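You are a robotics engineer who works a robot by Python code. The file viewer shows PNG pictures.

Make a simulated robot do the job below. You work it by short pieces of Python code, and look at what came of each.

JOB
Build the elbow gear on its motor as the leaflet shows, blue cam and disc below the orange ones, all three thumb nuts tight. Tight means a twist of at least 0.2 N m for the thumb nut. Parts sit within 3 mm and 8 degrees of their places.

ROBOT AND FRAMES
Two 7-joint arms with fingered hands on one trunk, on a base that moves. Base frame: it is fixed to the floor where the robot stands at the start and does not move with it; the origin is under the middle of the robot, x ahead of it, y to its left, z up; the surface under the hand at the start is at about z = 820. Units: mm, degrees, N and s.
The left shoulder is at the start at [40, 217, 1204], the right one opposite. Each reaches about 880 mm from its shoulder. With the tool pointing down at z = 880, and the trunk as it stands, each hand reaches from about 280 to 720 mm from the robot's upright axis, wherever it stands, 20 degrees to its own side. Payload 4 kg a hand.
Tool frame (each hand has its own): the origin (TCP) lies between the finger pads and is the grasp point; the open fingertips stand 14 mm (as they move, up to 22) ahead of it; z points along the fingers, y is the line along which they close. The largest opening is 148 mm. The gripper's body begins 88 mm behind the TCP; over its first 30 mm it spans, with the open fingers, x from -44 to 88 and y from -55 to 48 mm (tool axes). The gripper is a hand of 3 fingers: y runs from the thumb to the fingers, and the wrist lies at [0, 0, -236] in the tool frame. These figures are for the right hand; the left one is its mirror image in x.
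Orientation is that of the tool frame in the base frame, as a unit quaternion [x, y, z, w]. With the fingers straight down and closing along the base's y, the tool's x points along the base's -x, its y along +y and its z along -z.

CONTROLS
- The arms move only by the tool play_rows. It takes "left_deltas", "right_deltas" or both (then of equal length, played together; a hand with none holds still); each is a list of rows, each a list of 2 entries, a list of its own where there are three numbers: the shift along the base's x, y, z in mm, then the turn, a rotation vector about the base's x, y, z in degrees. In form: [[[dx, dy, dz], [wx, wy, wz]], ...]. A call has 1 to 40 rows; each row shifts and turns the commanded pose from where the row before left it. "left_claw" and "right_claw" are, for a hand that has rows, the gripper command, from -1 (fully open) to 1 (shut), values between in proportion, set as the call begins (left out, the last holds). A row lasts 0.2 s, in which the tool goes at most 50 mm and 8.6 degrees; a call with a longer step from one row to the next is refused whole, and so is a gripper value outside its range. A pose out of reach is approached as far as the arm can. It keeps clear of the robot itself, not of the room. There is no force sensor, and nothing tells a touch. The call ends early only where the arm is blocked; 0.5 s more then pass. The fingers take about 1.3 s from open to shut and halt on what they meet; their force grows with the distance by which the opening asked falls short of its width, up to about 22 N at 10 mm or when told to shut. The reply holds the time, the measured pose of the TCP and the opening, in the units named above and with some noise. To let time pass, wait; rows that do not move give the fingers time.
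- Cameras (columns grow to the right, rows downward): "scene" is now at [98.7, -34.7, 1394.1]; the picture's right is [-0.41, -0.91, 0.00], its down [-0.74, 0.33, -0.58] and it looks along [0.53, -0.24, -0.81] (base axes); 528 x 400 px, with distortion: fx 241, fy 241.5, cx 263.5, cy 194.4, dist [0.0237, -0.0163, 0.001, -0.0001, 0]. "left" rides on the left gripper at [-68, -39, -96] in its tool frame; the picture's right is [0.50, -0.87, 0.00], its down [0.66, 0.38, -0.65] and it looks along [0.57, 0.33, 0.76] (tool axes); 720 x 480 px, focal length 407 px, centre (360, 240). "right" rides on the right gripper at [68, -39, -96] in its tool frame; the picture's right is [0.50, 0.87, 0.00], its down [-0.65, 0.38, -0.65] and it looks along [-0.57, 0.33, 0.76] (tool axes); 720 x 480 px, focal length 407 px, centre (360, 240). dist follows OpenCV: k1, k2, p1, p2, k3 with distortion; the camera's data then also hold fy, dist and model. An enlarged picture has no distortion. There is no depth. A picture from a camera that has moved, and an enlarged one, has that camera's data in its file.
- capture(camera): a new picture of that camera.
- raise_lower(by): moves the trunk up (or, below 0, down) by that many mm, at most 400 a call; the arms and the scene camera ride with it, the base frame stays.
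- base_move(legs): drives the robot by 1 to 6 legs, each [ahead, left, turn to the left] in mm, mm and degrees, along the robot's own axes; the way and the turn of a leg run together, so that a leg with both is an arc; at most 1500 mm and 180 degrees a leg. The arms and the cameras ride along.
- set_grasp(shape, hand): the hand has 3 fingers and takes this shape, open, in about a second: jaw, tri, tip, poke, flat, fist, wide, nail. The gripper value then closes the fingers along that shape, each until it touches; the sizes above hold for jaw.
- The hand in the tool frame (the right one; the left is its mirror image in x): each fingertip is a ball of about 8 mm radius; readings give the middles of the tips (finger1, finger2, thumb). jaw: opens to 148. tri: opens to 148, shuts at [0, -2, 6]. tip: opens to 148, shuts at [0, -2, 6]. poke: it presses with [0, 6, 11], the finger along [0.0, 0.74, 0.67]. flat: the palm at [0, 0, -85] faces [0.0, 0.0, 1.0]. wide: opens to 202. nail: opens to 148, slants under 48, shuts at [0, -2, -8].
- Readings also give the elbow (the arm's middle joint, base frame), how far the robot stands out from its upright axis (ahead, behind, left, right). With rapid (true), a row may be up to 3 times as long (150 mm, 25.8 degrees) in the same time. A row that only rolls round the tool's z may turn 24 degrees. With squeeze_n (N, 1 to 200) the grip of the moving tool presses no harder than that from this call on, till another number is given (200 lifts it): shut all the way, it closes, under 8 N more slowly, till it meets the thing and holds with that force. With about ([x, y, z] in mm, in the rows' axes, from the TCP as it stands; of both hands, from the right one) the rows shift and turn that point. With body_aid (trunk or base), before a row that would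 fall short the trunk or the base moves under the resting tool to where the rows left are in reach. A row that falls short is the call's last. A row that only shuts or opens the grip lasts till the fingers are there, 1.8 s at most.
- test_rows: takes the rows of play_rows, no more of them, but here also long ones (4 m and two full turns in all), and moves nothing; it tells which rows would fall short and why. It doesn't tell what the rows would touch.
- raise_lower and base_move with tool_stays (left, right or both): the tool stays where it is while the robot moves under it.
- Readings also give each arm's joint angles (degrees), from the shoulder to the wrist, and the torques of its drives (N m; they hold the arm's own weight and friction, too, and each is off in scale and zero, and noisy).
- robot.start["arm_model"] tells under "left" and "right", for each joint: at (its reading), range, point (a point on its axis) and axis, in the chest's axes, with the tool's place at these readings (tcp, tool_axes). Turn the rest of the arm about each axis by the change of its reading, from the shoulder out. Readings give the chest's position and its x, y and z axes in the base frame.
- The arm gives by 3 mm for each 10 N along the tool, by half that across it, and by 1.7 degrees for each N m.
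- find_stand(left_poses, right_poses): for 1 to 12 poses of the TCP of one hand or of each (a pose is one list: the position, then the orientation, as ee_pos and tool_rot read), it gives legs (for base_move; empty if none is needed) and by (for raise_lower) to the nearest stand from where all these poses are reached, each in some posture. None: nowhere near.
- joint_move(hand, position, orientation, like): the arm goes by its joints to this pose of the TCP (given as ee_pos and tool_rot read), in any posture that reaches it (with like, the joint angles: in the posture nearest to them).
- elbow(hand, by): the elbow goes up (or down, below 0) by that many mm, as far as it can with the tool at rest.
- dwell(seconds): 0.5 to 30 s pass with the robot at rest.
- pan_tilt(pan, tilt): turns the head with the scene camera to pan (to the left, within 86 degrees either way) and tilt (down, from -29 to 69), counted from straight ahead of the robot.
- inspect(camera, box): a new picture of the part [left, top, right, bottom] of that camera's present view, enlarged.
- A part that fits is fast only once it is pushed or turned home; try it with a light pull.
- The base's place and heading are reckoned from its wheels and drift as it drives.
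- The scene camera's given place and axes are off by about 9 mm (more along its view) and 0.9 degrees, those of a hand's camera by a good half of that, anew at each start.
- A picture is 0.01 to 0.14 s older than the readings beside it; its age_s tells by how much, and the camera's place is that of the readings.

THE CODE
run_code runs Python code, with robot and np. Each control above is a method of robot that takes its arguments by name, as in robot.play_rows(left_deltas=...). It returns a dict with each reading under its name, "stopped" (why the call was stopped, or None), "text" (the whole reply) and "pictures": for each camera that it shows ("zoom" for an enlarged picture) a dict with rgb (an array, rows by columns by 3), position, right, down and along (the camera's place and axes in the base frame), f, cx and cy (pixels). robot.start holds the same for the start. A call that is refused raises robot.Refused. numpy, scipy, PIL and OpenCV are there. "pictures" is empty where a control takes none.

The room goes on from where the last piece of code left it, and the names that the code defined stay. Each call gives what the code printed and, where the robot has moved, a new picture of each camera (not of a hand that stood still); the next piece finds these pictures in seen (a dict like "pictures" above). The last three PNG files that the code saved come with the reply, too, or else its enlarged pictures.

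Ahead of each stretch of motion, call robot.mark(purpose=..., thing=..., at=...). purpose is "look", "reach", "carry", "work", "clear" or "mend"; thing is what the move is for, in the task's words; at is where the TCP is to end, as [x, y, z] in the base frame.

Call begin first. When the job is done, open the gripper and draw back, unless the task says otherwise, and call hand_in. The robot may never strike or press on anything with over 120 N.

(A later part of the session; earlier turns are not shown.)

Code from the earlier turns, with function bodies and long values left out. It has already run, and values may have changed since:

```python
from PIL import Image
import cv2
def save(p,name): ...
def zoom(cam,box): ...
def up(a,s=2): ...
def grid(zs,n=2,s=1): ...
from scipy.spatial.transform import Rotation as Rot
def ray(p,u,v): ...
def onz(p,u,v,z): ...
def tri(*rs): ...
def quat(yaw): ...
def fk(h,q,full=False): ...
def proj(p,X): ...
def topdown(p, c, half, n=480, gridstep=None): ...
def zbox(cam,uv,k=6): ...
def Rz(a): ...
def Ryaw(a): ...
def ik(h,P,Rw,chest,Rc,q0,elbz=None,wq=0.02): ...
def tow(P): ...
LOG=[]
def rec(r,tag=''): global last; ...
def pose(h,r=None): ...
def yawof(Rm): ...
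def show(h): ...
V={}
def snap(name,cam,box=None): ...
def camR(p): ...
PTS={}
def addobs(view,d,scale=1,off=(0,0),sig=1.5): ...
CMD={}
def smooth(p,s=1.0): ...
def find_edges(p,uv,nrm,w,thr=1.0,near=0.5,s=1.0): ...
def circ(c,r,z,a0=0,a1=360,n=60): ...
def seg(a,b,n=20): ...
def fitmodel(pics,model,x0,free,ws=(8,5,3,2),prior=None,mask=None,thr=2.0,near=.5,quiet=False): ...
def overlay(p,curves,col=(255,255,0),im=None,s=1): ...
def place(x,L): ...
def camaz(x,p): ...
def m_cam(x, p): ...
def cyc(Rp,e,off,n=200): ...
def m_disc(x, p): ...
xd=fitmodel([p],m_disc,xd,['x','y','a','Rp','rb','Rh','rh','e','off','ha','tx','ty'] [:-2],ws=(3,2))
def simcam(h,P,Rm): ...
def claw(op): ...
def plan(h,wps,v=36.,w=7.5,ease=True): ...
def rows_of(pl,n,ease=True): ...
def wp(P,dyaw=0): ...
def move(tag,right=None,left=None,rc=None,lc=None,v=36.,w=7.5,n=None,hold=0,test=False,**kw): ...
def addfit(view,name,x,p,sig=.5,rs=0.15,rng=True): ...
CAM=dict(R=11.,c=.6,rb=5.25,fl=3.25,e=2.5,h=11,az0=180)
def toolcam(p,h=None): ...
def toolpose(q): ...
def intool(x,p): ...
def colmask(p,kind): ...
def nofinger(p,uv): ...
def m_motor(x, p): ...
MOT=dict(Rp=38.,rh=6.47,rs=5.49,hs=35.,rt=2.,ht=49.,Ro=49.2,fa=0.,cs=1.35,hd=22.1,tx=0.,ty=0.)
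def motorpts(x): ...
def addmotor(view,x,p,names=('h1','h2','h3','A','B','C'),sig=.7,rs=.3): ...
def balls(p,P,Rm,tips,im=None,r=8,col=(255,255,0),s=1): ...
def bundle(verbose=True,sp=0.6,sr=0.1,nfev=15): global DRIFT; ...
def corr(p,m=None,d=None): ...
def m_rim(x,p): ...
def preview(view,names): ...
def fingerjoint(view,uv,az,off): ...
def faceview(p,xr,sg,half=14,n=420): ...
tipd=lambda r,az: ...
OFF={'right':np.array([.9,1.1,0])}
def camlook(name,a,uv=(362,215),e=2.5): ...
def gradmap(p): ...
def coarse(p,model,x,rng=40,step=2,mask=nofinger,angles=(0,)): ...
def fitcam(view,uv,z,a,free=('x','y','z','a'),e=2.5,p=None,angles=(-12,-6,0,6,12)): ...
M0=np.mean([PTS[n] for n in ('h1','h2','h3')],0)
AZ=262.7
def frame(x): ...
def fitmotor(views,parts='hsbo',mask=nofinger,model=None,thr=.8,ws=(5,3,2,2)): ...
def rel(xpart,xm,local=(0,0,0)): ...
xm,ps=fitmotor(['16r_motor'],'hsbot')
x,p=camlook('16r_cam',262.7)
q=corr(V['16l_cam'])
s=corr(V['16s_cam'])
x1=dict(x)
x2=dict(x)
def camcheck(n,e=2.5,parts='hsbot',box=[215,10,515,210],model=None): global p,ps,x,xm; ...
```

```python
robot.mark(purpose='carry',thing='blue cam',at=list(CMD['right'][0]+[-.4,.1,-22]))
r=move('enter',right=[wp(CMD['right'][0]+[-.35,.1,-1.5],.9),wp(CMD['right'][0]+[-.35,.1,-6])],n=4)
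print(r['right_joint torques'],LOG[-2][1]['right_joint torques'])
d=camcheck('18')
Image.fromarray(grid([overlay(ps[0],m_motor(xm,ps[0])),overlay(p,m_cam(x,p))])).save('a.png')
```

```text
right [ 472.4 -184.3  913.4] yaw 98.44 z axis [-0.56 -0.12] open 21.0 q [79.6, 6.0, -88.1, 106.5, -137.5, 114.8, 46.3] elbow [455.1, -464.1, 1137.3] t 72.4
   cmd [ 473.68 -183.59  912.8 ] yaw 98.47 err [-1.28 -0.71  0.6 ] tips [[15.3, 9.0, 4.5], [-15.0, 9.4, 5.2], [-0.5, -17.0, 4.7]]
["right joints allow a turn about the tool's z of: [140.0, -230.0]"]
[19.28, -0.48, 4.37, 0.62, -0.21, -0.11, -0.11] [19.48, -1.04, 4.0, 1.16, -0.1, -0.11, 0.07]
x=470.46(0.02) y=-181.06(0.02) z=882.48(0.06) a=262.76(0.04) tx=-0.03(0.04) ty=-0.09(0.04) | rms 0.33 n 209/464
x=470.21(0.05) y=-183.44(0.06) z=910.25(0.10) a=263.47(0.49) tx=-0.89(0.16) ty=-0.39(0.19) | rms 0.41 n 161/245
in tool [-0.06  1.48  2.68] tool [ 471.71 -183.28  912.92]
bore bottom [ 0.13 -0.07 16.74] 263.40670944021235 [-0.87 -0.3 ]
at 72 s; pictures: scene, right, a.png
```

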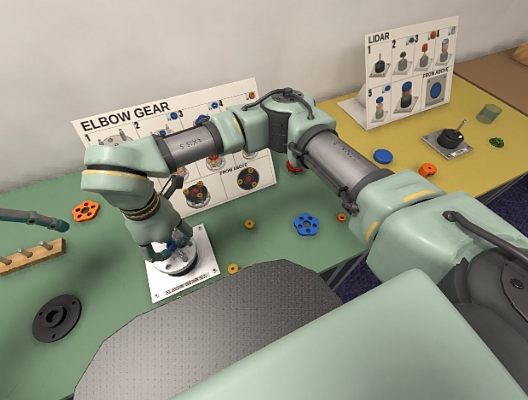

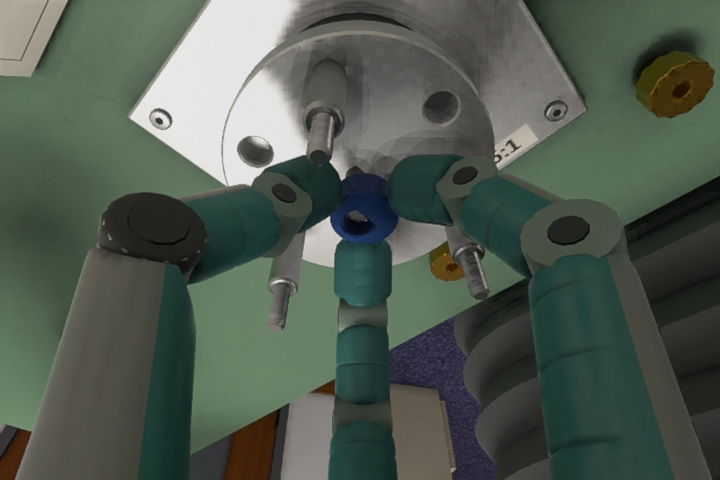

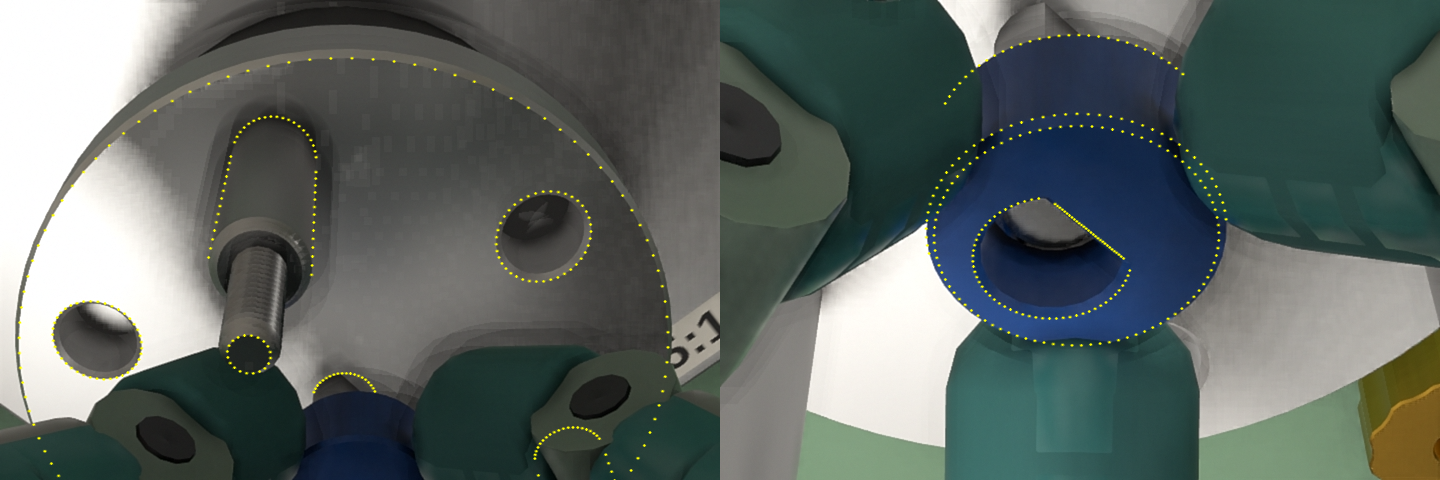

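```python
robot.mark(purpose='work',thing='blue cam',at=list(CMD['right'][0]+[0,0,-17.5]))
r=move('home',right=[wp(CMD['right'][0]+[.2,0,-17.7])],n=6,hold=1)
print(r['right_joint torques'],LOG[-2][1]['right_joint torques'])
d=camcheck('19',box=[195,20,535,247])
Image.fromarray(grid([overlay(ps[0],m_motor(xm,ps[0])),overlay(p,m_cam(x,p))])).save('a.png')
```

```text
right [ 473.5 -183.1  895.9] yaw 98.44 z axis [-0.56 -0.12] open 21.6 q [78.0, 6.0, -89.3, 105.6, -138.7, 113.2, 46.4] elbow [448.8, -462.4, 1128.8] t 73.8
   cmd [ 473.88 -183.59  895.1 ] yaw 98.47 err [-0.38  0.49  0.8 ] tips [[15.3, 9.0, 4.5], [-15.8, 9.0, 5.3], [0.8, -15.6, 4.4]]
["right joints allow a turn about the tool's z of: [140.0, -240.0]"]
[18.33, -1.58, 3.37, 0.2, -0.43, -0.49, -0.04] [19.28, -0.48, 4.37, 0.62, -0.21, -0.11, -0.11]
x=470.41(0.04) y=-180.33(0.05) z=882.19(0.12) a=262.67(0.07) tx=-0.00(0.08) ty=-0.01(0.07) | rms 0.62 n 178/464
x=470.72(0.07) y=-183.24(0.08) z=893.90(0.14) a=262.99(0.39) tx=1.60(0.22) ty=-0.06(0.22) | rms 0.48 n 148/245
in tool [0.51 1.43 1.55] tool [ 472.07 -182.52  895.43]
bore bottom [ 0.64 -0.12  0.78] 263.0190024357613 [ 1.6  -0.06]
at 74 s; pictures: scene, right, a.png
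```

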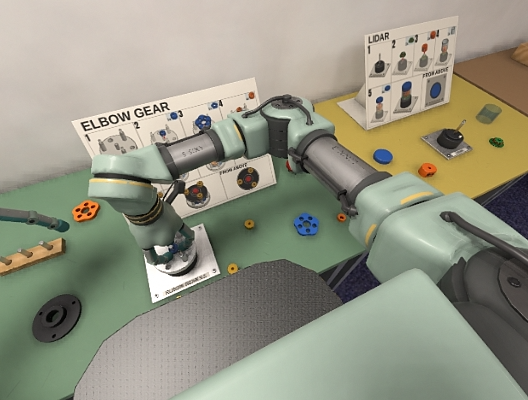

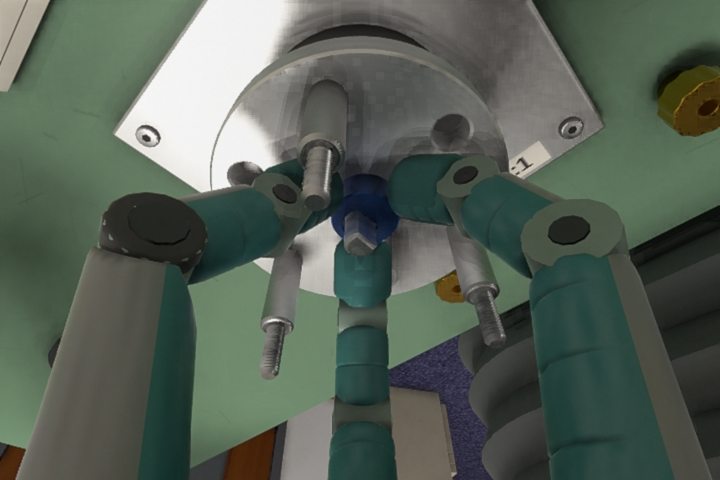

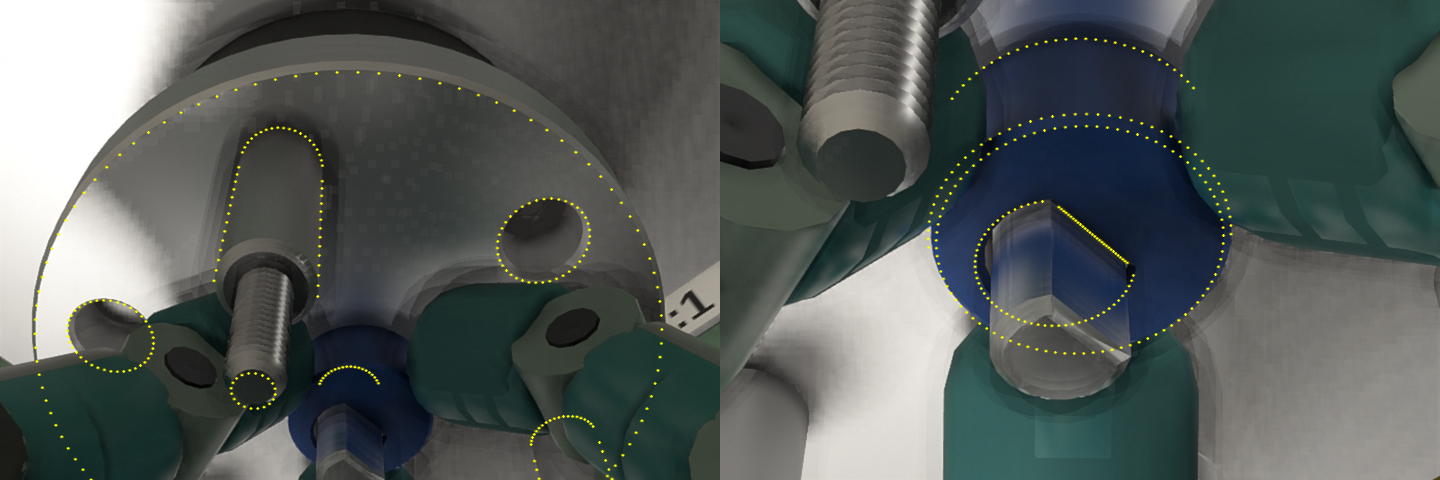

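```python
def release(h,op,tag='release',n=2,dz=0.8):
    k={h:[wp(CMD[h][0]+[0,0,dz])],h[0]+'c':claw(op)}
    return move(tag,n=n,**k)
robot.mark(purpose='clear',thing='blue cam',at=list(CMD['right'][0]+[0,0,60]))
r=release('right',84)
P=CMD['right'][0]
r=move('up',right=[wp([P[0],P[1],956])],v=22)
snap('20r_motor','right',[235,0,490,170]); snap('20s_cam','scene',zbox('scene',(172,254))); snap('20l_cam','left',[175,295,315,388])
xm,ps=fitmotor(['20r_motor'],'hsbot')
xb=dict(CAM,tx=0,ty=0,a=AZ,**dict(zip('xyz',frame(xm)[0]+2.5*tipd(1,AZ)+[0,0,11]))); xb['az0']=camaz(xb,ps[0])
Image.fromarray(grid([overlay(ps[0],m_cam(xb,ps[0])),V['20l_cam'],V['20s_cam']])).save('a.png')
p=corr(V['2r_disc']); 
def m_discside(x,p):
    c=cyc(x['Rp'],x['e'],x['off']); cl=Rz(-x['a'])@(p['position']-[x['x'],x['y'],x['z']]); a=np.arctan2(c[:,1],c[:,0]); d=(a-np.arctan2(cl[1],cl[0])+np.pi)%(2*np.pi)-np.pi
    i=np.argsort(d); i=i[np.abs(d[i])<.9]; c=c[i]; return place(x,[c+[0,0,-x['c']],c+[0,0,-x['h']+x['c']]])
xd.update(zip('xyz',PTS['bd'])); xd.update(Rp=38.,off=5.8,e=2.5,ha=0,h=10.,Rh=20.5,rh=5.9,rb=11.2)
xd=fitmodel([p],m_disc,xd,['x','y','a'],ws=(6,4)); xd=fitmodel([p],m_disc,xd,['x','y','a','off','rb','Rh','rh'],ws=(3,2))
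xd=fitmodel([p],m_discside,xd,['h'],ws=(6,3,2),thr=.7)
```

```text
right [ 473.3 -183.4  895.7] yaw 98.44 z axis [-0.57  0.04] open 84.0 q [77.9, 6.1, -89.3, 105.8, -138.6, 113.2, 46.4] elbow [448.3, -463.2, 1127.2] t 76.4
   cmd [ 473.88 -183.59  895.9 ] yaw 98.47 err [-0.58  0.19 -0.2 ] tips [[40.5, 23.3, 5.4], [-44.0, 25.3, 5.8], [-0.1, -50.3, 5.5]]
["right joints allow a turn about the tool's z of: [140.0, -240.0]"]
right [ 471.5 -182.1  955.6] yaw 98.28 z axis [-0.4  -0.11] open 84.6 q [83.0, 5.7, -84.8, 107.5, -135.3, 118.7, 45.4] elbow [455.4, -461.4, 1167.5] t 78.2
   cmd [ 473.88 -183.59  956.  ] yaw 98.47 err [-2.38  1.49 -0.4 ] tips [[44.0, 24.9, 6.4], [-43.0, 24.9, 5.9], [0.5, -50.3, 5.7]]
["right joints allow a turn about the tool's z of: [150.0, -230.0]"]
x=470.50(0.02) y=-181.94(0.02) z=882.84(0.06) a=262.69(0.03) tx=0.06(0.04) ty=-0.02(0.03) | rms 0.30 n 269/464
x=383.64(0.01) y=-507.65(0.01) a=7.10(0.05) | rms 0.53 n 450/450
x=383.66(0.01) y=-507.67(0.01) a=7.09(0.05) off=5.83(0.01) rb=11.20(0.03) Rh=20.51(0.02) rh=5.90(0.02) | rms 0.41 n 448/450
h=10.95(0.05) | rms 0.20 n 116/116
at 78 s; pictures: scene, right, a.png
```

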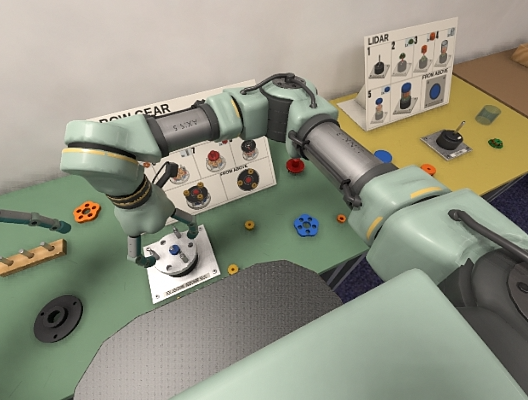

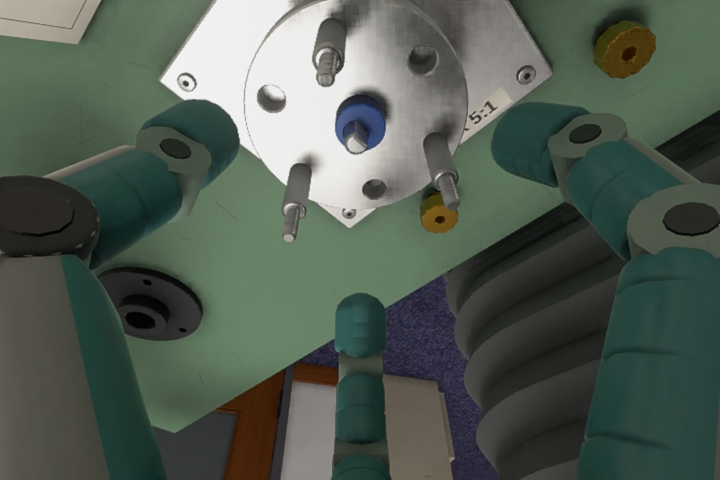

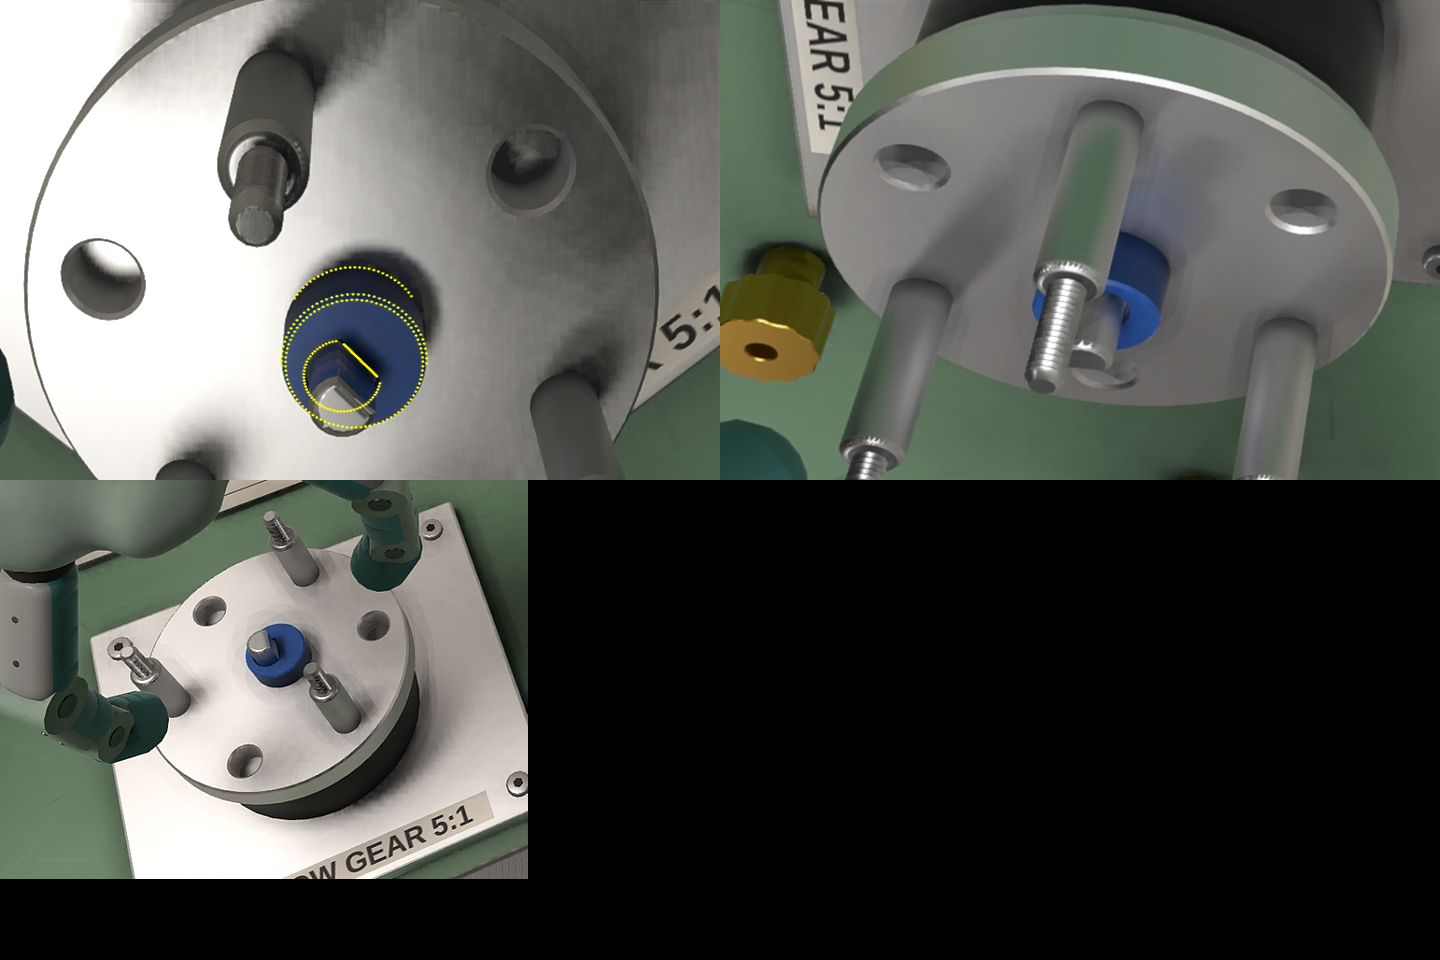

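```python
addmotor('20r_motor',xm,ps[0],names=('h1','h3','B'))
DISC=dict(Rp=38.,off=5.82,e=2.5,c=.6,rb=11.22,Rh=20.5,rh=5.9,h=11.,tx=0.,ty=0.)
def grip_offset(phase):
    """offset of the hand's axis along the lead finger (disc frame), so that all three tips touch at once"""
    c=cyc(38,2.5,5.82-7.3,2000)[:,:2]; u=lambda a:np.array([np.cos(np.radians(a)),np.sin(np.radians(a))])
    def rad(o,a):
        d=c-o; t=d@u(a); n=d@u(a+90); i=np.argmin(np.abs(n)+1e3*(t<0)); return t[i]
    os_=np.arange(-6,6,.05); e=[abs(rad(o*u(phase),phase)-rad(o*u(phase),phase+120)) for o in os_]; o=os_[np.argmin(e)]; return o,rad(o*u(phase),phase)
print(grip_offset(0),grip_offset(36))
ya=193.1; o,rr=grip_offset(0); D=PTS['bd']+o*tipd(1,223.1)-Ryaw(ya)@OFF['right']; print(D)
P=CMD['right'][0]; dy=ya-yawof(CMD['right'][1])%360
path=[wp([455,-260,956],dy*.25),wp([395,-470,915],dy*.65),wp([D[0],D[1],868],dy*.1)]
move('t',right=path,test=True,w=8)
robot.mark(purpose='reach',thing='blue disc',at=[D[0],D[1],868])
r=move('to bdisc',right=path,w=8)
def fitdisc(view,X,a,ha,free=('x','y','z','a','tx','ty'),angles=(-4,-2,0,2,4),model=None,rng=30):
    p=corr(V[view]); x=dict(DISC,ha=ha,a=a,**dict(zip('xyz',X))); k=dict(mask=nofinger); model=model or m_disc
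    x=coarse(p,model,x,angles=angles,rng=rng)
    x=fitmodel([p],model,x,['x','y','z','a'],ws=(5,3),quiet=True,**k); x=fitmodel([p],model,x,list(free),ws=(3,2,2),**k); return x,p
snap('21r_disc','right',[240,70,490,237]); x,p=fitdisc('21r_disc',PTS['bd'],7.1,0); print(intool(x,p),toolpose(p)[0])
Image.fromarray(overlay(p,m_disc(x,p))).save('a.png')
```

```text
(np.float64(-2.5500000000000123), np.float64(39.53000000000001)) (np.float64(2.39999999999997), np.float64(39.580000000000034))
[ 384.5  -505.4   830.91]
14 every row is in reach
right fingertips at the last pose, as now bent (base frame): [[433.0, -520.0, 862.0], [348.0, -539.0, 862.0], [373.0, -456.0, 862.0]]
right [ 384.1 -507.1  868.5] yaw -167.03 z axis [-0.13  0.1 ] open 84.6 q [87.4, 62.1, -110.7, 134.1, -133.4, 88.7, -61.8] elbow [251.3, -740.6, 1190.7] t 82.1
   cmd [ 384.5 -505.4  868. ] yaw -166.90 err [-0.4 -1.7  0.5] tips [[44.0, 24.9, 6.4], [-43.0, 24.9, 5.9], [0.5, -50.3, 5.7]]
["right joints allow a turn about the tool's z of: [270.0, -120.0]"]
x=384.52(0.03) y=-508.82(0.03) z=831.40(0.08) a=7.14(0.05) tx=-0.13(0.09) ty=-0.04(0.09) | rms 0.45 n 432/450
[ 1.82  2.31 37.06] [ 382.3  -507.01  868.46]
at 82 s; pictures: scene, right, a.png
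```

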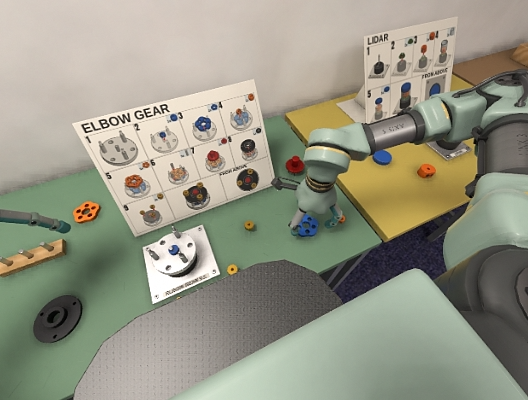

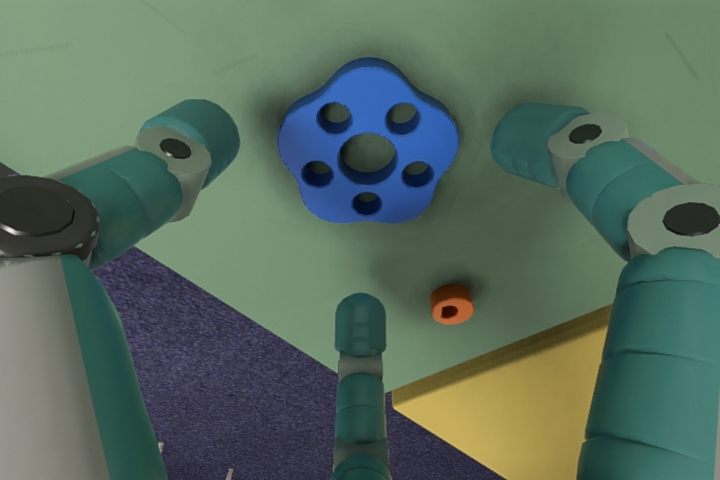

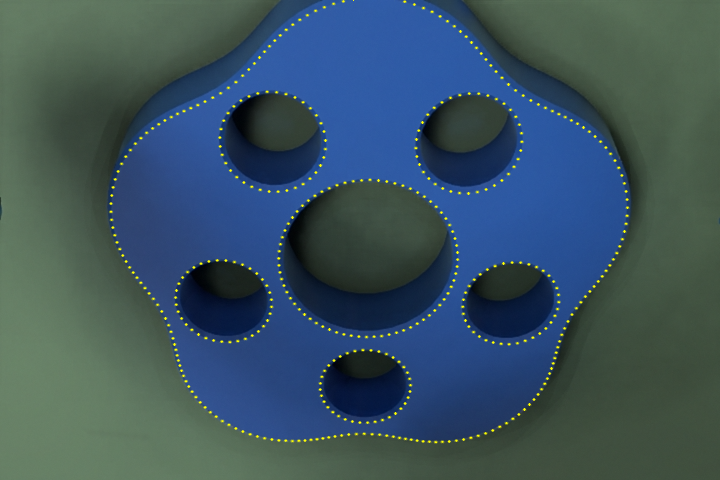

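```python
addfit('21r_disc','bd',x,p)
snap('21r_ocam','right',zbox('right',(452,305))); xo,po=fitcam('21r_ocam',(360,260),831,136,e=-2.5); addfit('21r_ocam','ocam',xo,po,rs=.5)
Image.fromarray(overlay(po,m_cam(xo,po))).save('a.png')
OFF['right']=np.array([.5,1.2,0])
Pt,Rt=toolpose(p); want=OFF['right']+2.55*tipd(1,150)+[0,0,2.0]; d=Rt@(intool(x,p)-want); print(d)
T=CMD['right'][0]+d
robot.mark(purpose='reach',thing='blue disc',at=list(T))
r=move('down bdisc',right=[wp(T+[0,0,14]),wp(T)],v=9)
print(r['right_joint torques'],LOG[-2][1]['right_joint torques'])
snap('22r_disc','right',[215,115,515,315]); x,p=fitdisc('22r_disc',PTS['bd'],7.1,0); print(intool(x,p),want)
```

```text
x=350.66(0.08) y=-604.77(0.13) z=831.83(0.12) a=136.26(0.38) | rms 0.30 n 244/245
[  3.34   0.98 -35.07]
right [ 388.8 -504.7  833.7] yaw -166.91 z axis [ 0.14 -0.21] open 84.0 q [82.4, 59.9, -111.6, 130.8, -137.2, 85.1, -59.8] elbow [264.1, -733.7, 1170.1] t 83.9
   cmd [ 387.83 -504.42  832.93] yaw -166.90 err [ 0.97 -0.28  0.77] tips [[43.8, 25.6, 6.4], [-43.4, 24.2, 6.0], [0.5, -50.3, 5.7]]
["right joints allow a turn about the tool's z of: [260.0, -130.0]"]
[11.54, 0.57, 2.3, 1.77, -0.08, -0.09, -0.02] [12.94, -0.23, 3.56, 1.31, -0.09, -0.08, 0.06]
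x=385.57(0.04) y=-509.97(0.04) z=831.88(0.07) a=7.12(0.05) tx=0.20(0.07) ty=-0.37(0.07) | rms 0.40 n 447/450
[-3.49  3.42  2.88] [-1.71  2.47  2.  ]
at 84 s; pictures: scene, right, a.png
```

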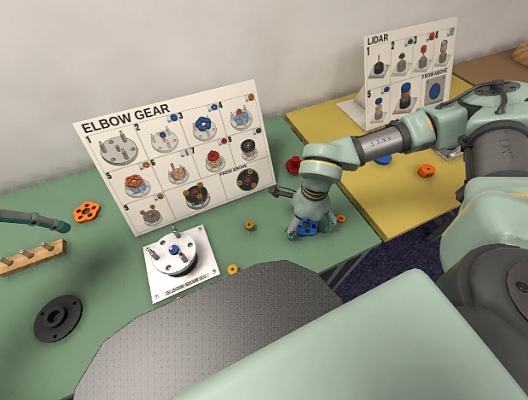

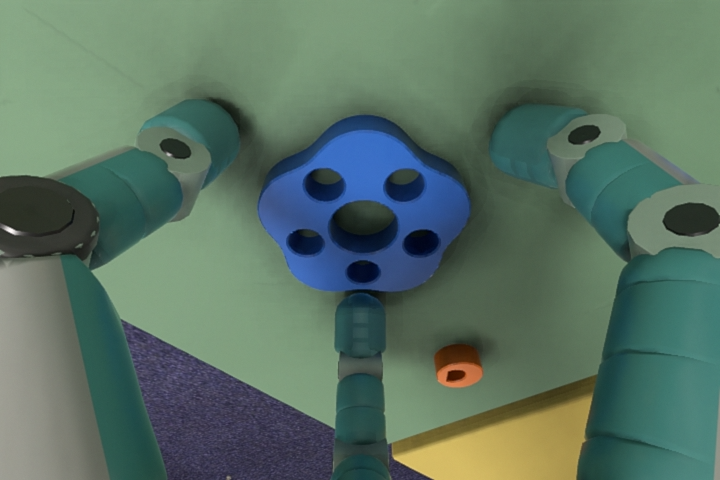

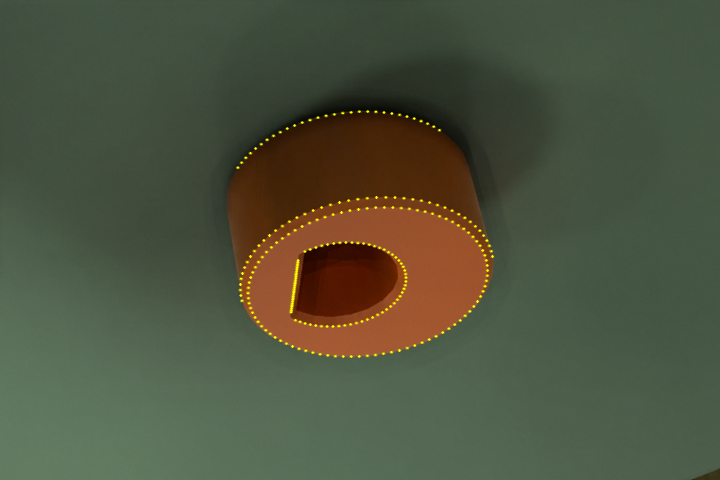

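```python
r=move('grip bdisc',right=[wp(CMD['right'][0]+[-.8,-.6,-.3])],n=1,hold=8,rc=claw(50),squeeze_n=5)
snap('23r_disc','right',[215,115,515,315]); x,p=fitdisc('23r_disc',PTS['bd'],7.1,0); print(intool(x,p))
robot.mark(purpose='carry',thing='blue disc',at=[M0[0],M0[1],950])
r=move('lift',right=[wp(CMD['right'][0]+[0,0,12])],n=3)
snap('24r_disc','right',[215,115,515,315]); x,p=fitdisc('24r_disc',toolpose(corr(V['24r_disc']))[0]+Ryaw(193)@[-1.7,2.5,2.5],7.1,0); print(intool(x,p))
Image.fromarray(overlay(p,m_disc(x,p))).save('a.png')
```

```text
right [ 388.6 -504.7  834.3] yaw -166.90 z axis [ 0.01 -0.11] open 58.3 q [82.4, 60.1, -111.6, 130.7, -137.0, 85.1, -60.1] elbow [258.5, -736.9, 1171.9] t 85.7
   cmd [ 387.03 -505.02  832.63] yaw -166.90 err [1.57 0.32 1.67] tips [[31.4, 17.7, 4.7], [-35.1, 20.6, 5.2], [0.2, -34.3, 6.0]]
["right joints allow a turn about the tool's z of: [260.0, -130.0]"]
x=384.93(0.04) y=-510.17(0.04) z=831.15(0.07) a=6.71(0.06) tx=0.51(0.07) ty=-0.38(0.07) | rms 0.40 n 400/450
[-3.12  4.25  2.45]
right [ 385.5 -504.5  844.2] yaw -167.03 z axis [0. 0.] open 58.2 q [83.7, 60.6, -111.2, 131.9, -136.2, 86.3, -60.3] elbow [262.6, -734.5, 1172.4] t 86.8
   cmd [ 387.03 -505.02  844.63] yaw -166.90 err [-1.53  0.52 -0.43] tips [[32.2, 18.5, 4.6], [-34.8, 19.6, 6.2], [0.2, -34.3, 6.0]]
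["right joints allow a turn about the tool's z of: [270.0, -130.0]"]
x=385.62(0.06) y=-510.53(0.05) z=841.45(0.08) a=6.68(0.09) tx=0.38(0.12) ty=-0.15(0.13) | rms 0.59 n 305/450
[-2.29  3.78  1.95]
at 87 s; pictures: scene, right, a.png
```

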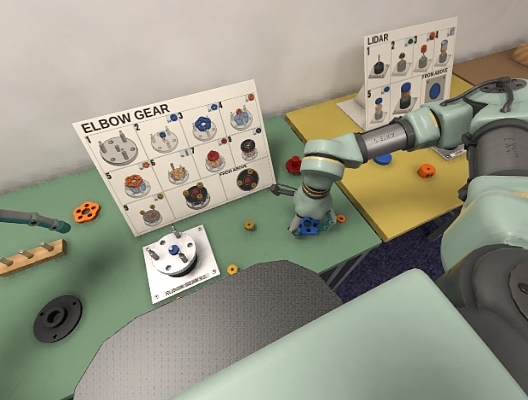

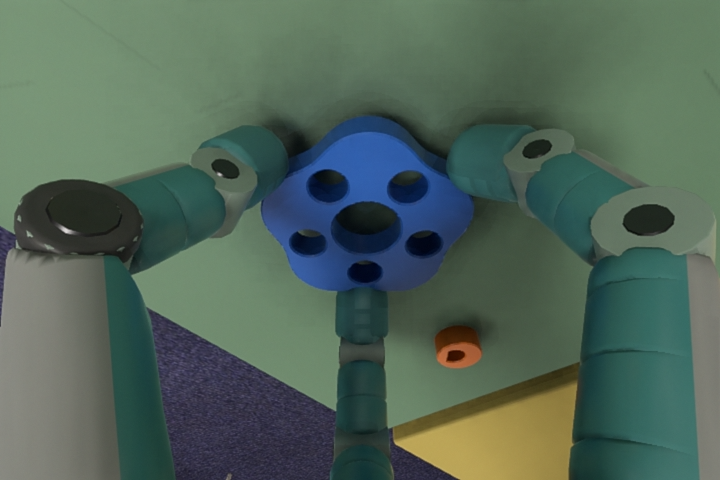

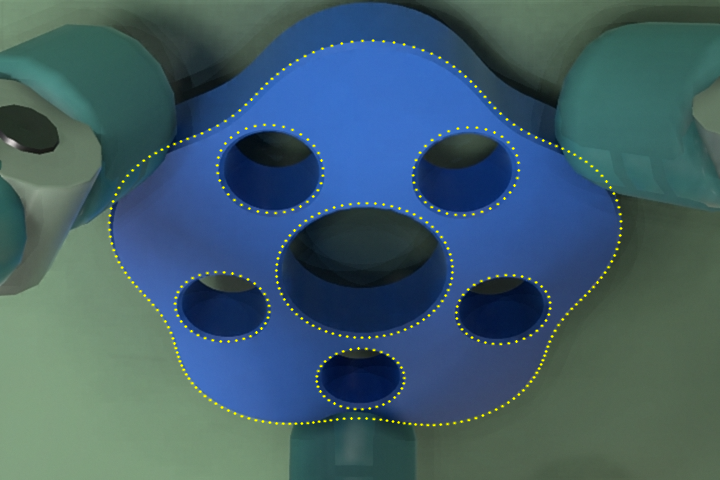

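```python
def runs(m):
    n=len(m)
    if m.all(): return [np.arange(n)]
    s=np.argmin(m); idx=(np.arange(n)+s)%n; out=[]; cur=[]
    for i in idx:
        if m[i]: cur.append(i)
        elif cur: out.append(np.array(cur)); cur=[]
    if cur: out.append(np.array(cur))
    return [o for o in out if len(o)>2]
_vis={}
def m_disc2(x,p):
    c=x['c']; key=(id(p),x.get('vk',0))
    def both(k,top,low,sg):
        if (key,k) not in _vis:
            cl=Rz(-x['a'])@(p['position']-[x['x'],x['y'],x['z']]); n=low-top; n[:,2]=0; n/=np.linalg.norm(n,axis=1)[:,None]; v=cl-top; v/=np.linalg.norm(v,axis=1)[:,None]
            _vis[(key,k)]=runs(((n*v).sum(1)+v[:,2])>.45)
        return [top]+[low[i] for i in _vis[(key,k)]]
    L=both(0,cyc(x['Rp'],x['e'],x['off']+c),cyc(x['Rp'],x['e'],x['off'])-[0,0,c],1)+both(1,circ((0,0),x['rb']+c,0,n=70),circ((0,0),x['rb'],-c,n=70),-1)
    for k in range(5):
        a=np.radians(x['ha']+72*k); q=(x['Rh']*np.cos(a),x['Rh']*np.sin(a)); L+=both(2+k,circ(q,x['rh']+c,0,n=36),circ(q,x['rh'],-c,n=36),-1)
    return place(x,L)
def fitdisc(view,X,a,ha,free=('x','y','z','a','tx','ty'),angles=(-4,-2,0,2,4),rng=30,mask=nofinger,thr=1.2):
    _vis.clear(); p=corr(V[view]); x=dict(DISC,ha=ha,a=a,**dict(zip('xyz',X))); k=dict(mask=mask,thr=thr)
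    x=coarse(p,m_disc2,x,angles=angles,rng=rng)
    x=fitmodel([p],m_disc2,x,['x','y','z','a'],ws=(5,4,3),quiet=True,**k); x=fitmodel([p],m_disc2,x,list(free),ws=(3,2,2,1.5),**k); return x,p
x,p=fitdisc('22r_disc',PTS['bd'],7.1,0,free=('x','y','z','a','tx','ty','rb','rh','off','c')); print(intool(x,p))
x,p=fitdisc('24r_disc',toolpose(corr(V['24r_disc']))[0]+Ryaw(193)@[-1.7,2.5,2.5],7.1,0); print(intool(x,p))
Image.fromarray(overlay(p,m_disc2(x,p),s=2)).save('a.png')
```

```text
x=385.52(0.04) y=-510.03(0.04) z=831.74(0.08) a=7.11(0.04) tx=0.07(0.05) ty=-0.21(0.06) rb=11.20(0.02) rh=5.91(0.01) off=5.85(0.02) c=0.61(0.01) | rms 0.32 n 695/728
[-3.56  3.46  3.02]
x=384.77(0.03) y=-511.41(0.03) z=840.51(0.06) a=6.68(0.04) tx=0.88(0.06) ty=-0.54(0.06) | rms 0.35 n 612/729
[-3.32  4.43  2.89]
at 87 s; pictures: a.png
```

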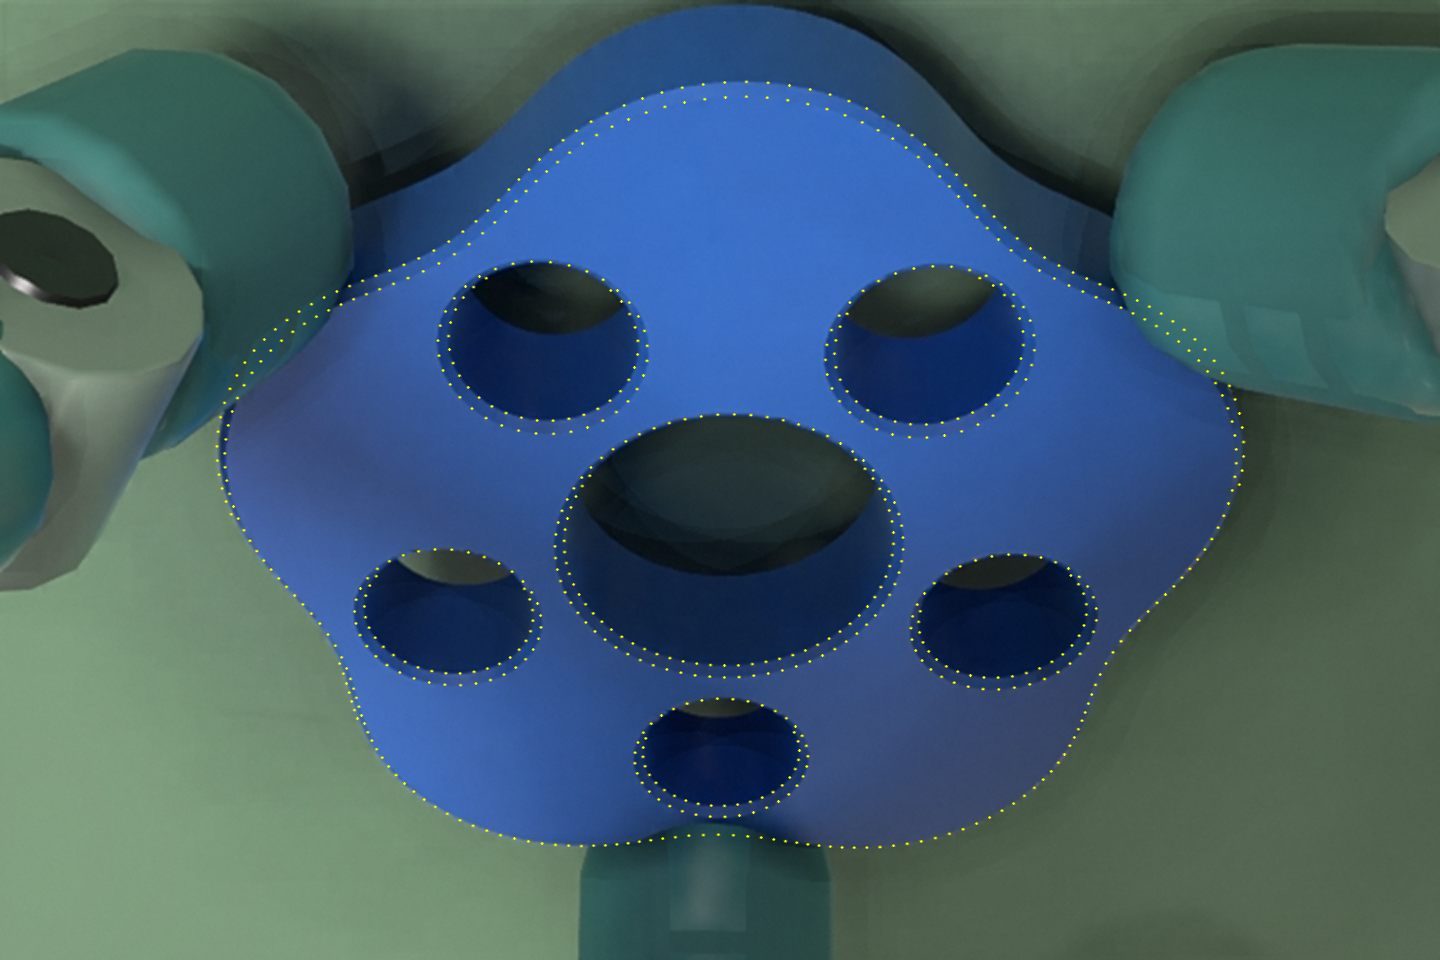

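```python
DISC.update(rb=11.2,rh=5.9,off=5.84)
HELD=intool(x,p); a_rel=x['a']+216-yawof(toolpose(p)[1])%360
ya=AZ-a_rel; tgt=M0[:2]+2.5*tipd(1,AZ)[:2]-(Ryaw(ya)@HELD)[:2]; print(ya,tgt)
P=CMD['right'][0]; dy=ya-yawof(CMD['right'][1])%360
robot.mark(purpose='carry',thing='blue disc',at=[*tgt,952])
path=[wp(P+[0,0,20]),wp([415,-420,935],dy*.4),wp([455,-280,957],dy*.5),wp([tgt[0]-2,tgt[1]-15,956],dy*.1),wp([*tgt,952])]
r=move('carry bdisc',right=path,v=28)
snap('25r_disc','right',[215,115,515,315]); snap('25r_motor','right',[235,0,490,170]); snap('25l','left',[160,320,325,450]); snap('25s','scene',zbox('scene',(170,250)))
Pt,Rt=toolpose(corr(V['25r_disc'])); x,p=fitdisc('25r_disc',Pt+Rt@HELD,AZ,0); print(intool(x,p))
Image.fromarray(grid([overlay(p,m_disc2(x,p)),V['25r_motor'],V['25l'],V['25s']])).save('a.png')
```

```text
233.1202664034084 [ 470.5 -177.9]
right [ 471.9 -174.7  952.9] yaw -127.02 z axis [0.05 0.15] open 58.3 q [97.3, 4.1, -100.1, 107.2, -114.4, 94.1, -76.6] elbow [457.1, -451.0, 1243.8] t 91.2
   cmd [ 470.5 -177.9  952. ] yaw -126.88 err [1.4 3.2 0.9] tips [[31.6, 17.6, 4.9], [-34.8, 19.6, 6.2], [0.2, -34.3, 6.0]]
["right joints allow a turn about the tool's z of: [280.0, -100.0]"]
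x=473.09(0.01) y=-181.63(0.05) z=950.38(0.06) a=262.50(0.04) tx=0.90(0.07) ty=0.25(0.06) | rms 0.42 n 635/726
[-3.21  4.41  2.88]
at 91 s; pictures: scene, right, a.png
```

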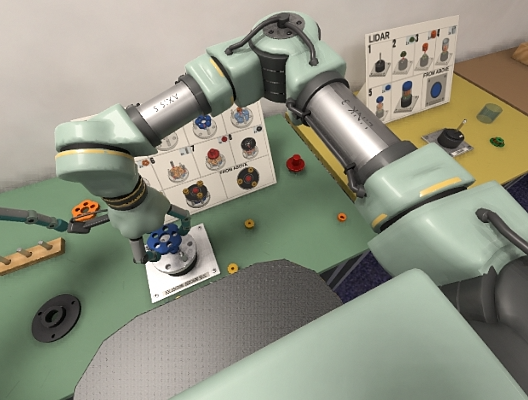

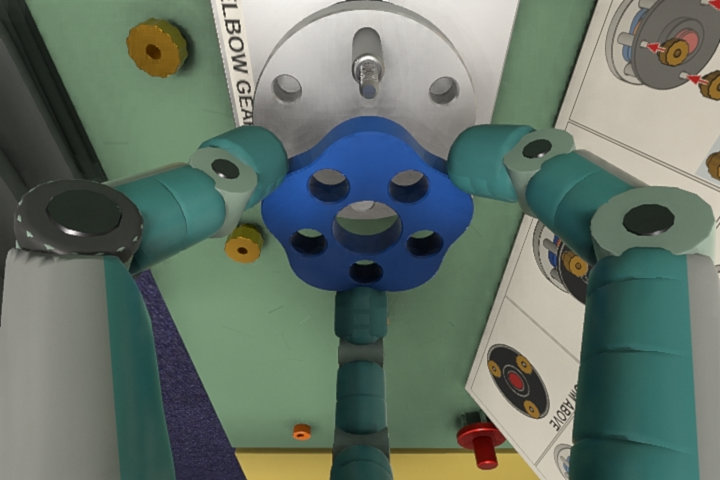

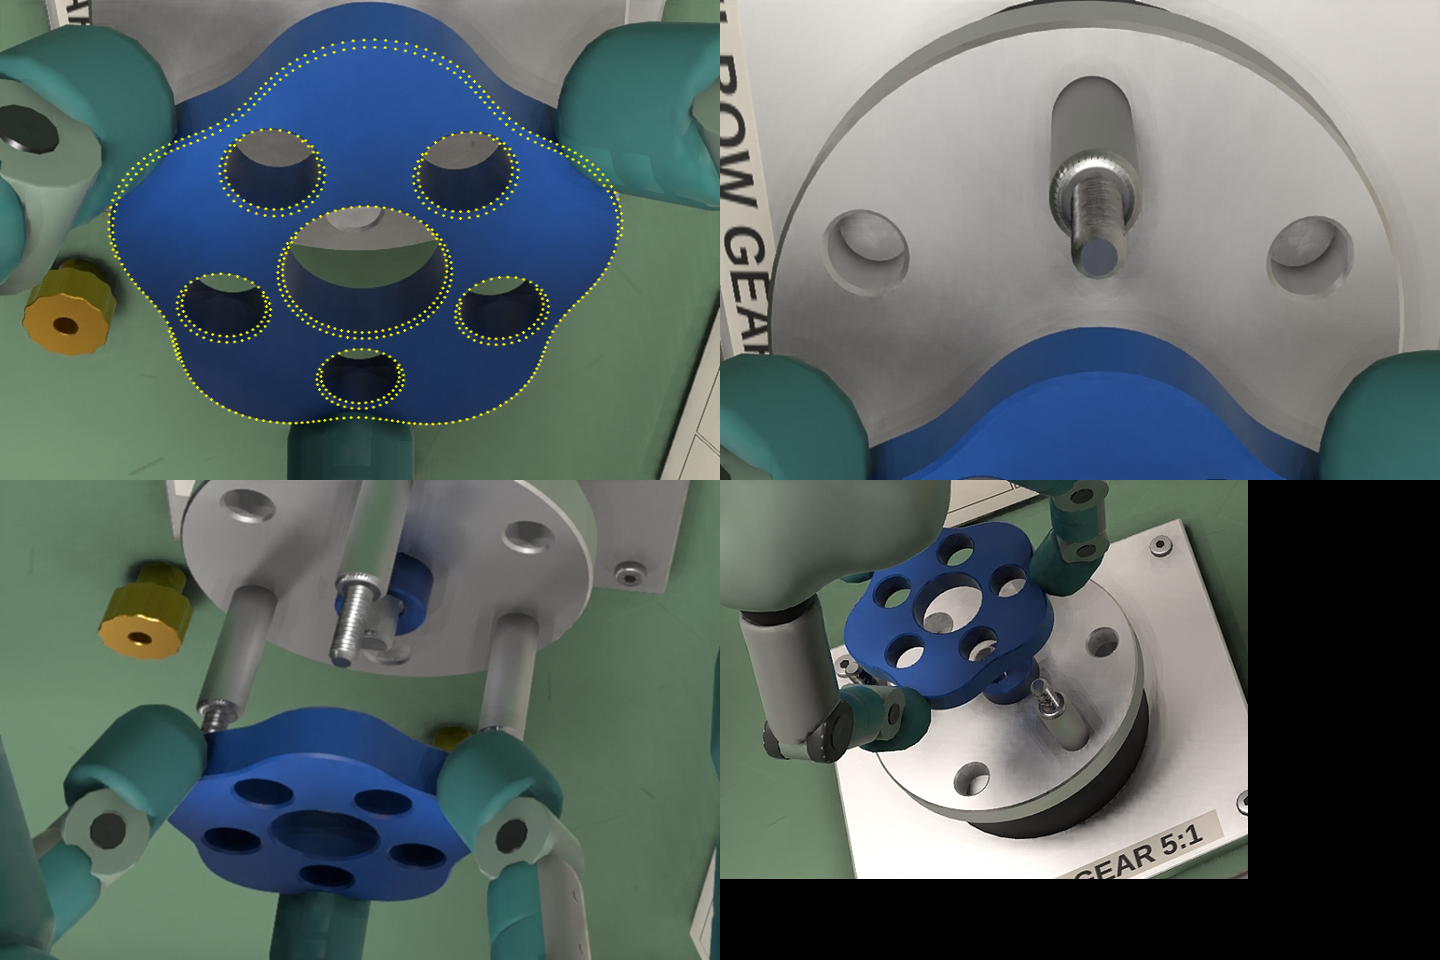

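```python
def colmask(p,kind):
    key='_m'+kind
    if key not in p:
        a=cv2.GaussianBlur(p['rgb'].astype(np.float32),(0,0),1.2); R_,G,B=a[...,0],a[...,1],a[...,2]
        if kind=='finger': m=(G>1.25*R_+2)&(B>1.12*R_+2)&(B<1.25*G)&(G>22)
        if kind=='blue': m=(B>1.45*R_+4)&(B>1.25*G)
        if kind=='warm': m=(R_>1.5*B+6)&(R_>1.2*G)
        p[key]=cv2.dilate(cv2.morphologyEx(m.astype(np.uint8),cv2.MORPH_OPEN,np.ones((7,7),np.uint8)),np.ones((9,9),np.uint8))>0
    return p[key]
def notin(*kinds):
    def f(p,uv):
        m=np.any([colmask(p,k) for k in kinds],0); u=np.clip(np.round(uv[:,0]).astype(int),0,m.shape[1]-1); v=np.clip(np.round(uv[:,1]).astype(int),0,m.shape[0]-1); return ~m[v,u]
    return f
BARE=notin('finger','blue','warm')
def cross(view,xpart,xm,pmodel,parts='hsbo',pm=nofinger):
    """shift of the part against the motor that a second camera sees, beyond what the hand camera found"""
    q=corr(V[view]); a=dict(xm,parts=parts); a=coarse(q,m_motor,a,rng=10,step=1)
    a=fitmodel([q],m_motor,a,['x','y'],ws=(3,2,1.5),mask=BARE,thr=1,quiet=True); sh=np.array([a['x']-xm['x'],a['y']-xm['y']])
    b=dict(xpart); b['x']+=sh[0]; b['y']+=sh[1]; _vis.clear()
    if 'az0' in b: b['az0']=camaz(b,q)
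    c=fitmodel([q],pmodel,b,['x','y'],ws=(3,2,1.5),mask=pm,thr=1,quiet=True)
    print(view,'sees extra',np.array([c['x']-b['x'],c['y']-b['y']]))
    return overlay(q,m_motor(a,q)+pmodel(c,q),s=1)
def discrel(x,xm,sg=1):
    d,a,t=rel(x,xm,(0,0,-11)); d[:2]-=sg*2.5*tipd(1,AZ)[:2]; print('disc bottom centre off',d,'turn %.2f'%(((a-AZ-(0 if sg>0 else 36))+36)%72-36),'tilt',t); return d,((a-AZ-(0 if sg>0 else 36))+36)%72-36,t
xm,ps=fitmotor(['25r_motor'],'hsbot',mask=BARE)
d,da,t=discrel(x,xm)
ims=[overlay(ps[0],m_motor(xm,ps[0])),cross('25l',x,xm,m_disc2),cross('25s',x,xm,m_disc2)]
Image.fromarray(grid(ims)).save('a.png')
```

```text
x=473.08(0.02) y=-181.00(0.03) z=883.35(0.09) a=262.87(0.03) tx=-0.01(0.05) ty=0.05(0.04) | rms 0.25 n 206/464
disc bottom centre off [ 0.23  2.01 56.03] turn -0.37 tilt [0.91 0.2 ]
25l sees extra [0.23 0.92]
25s sees extra [-0.22  0.07]
at 91 s; pictures: a.png
```

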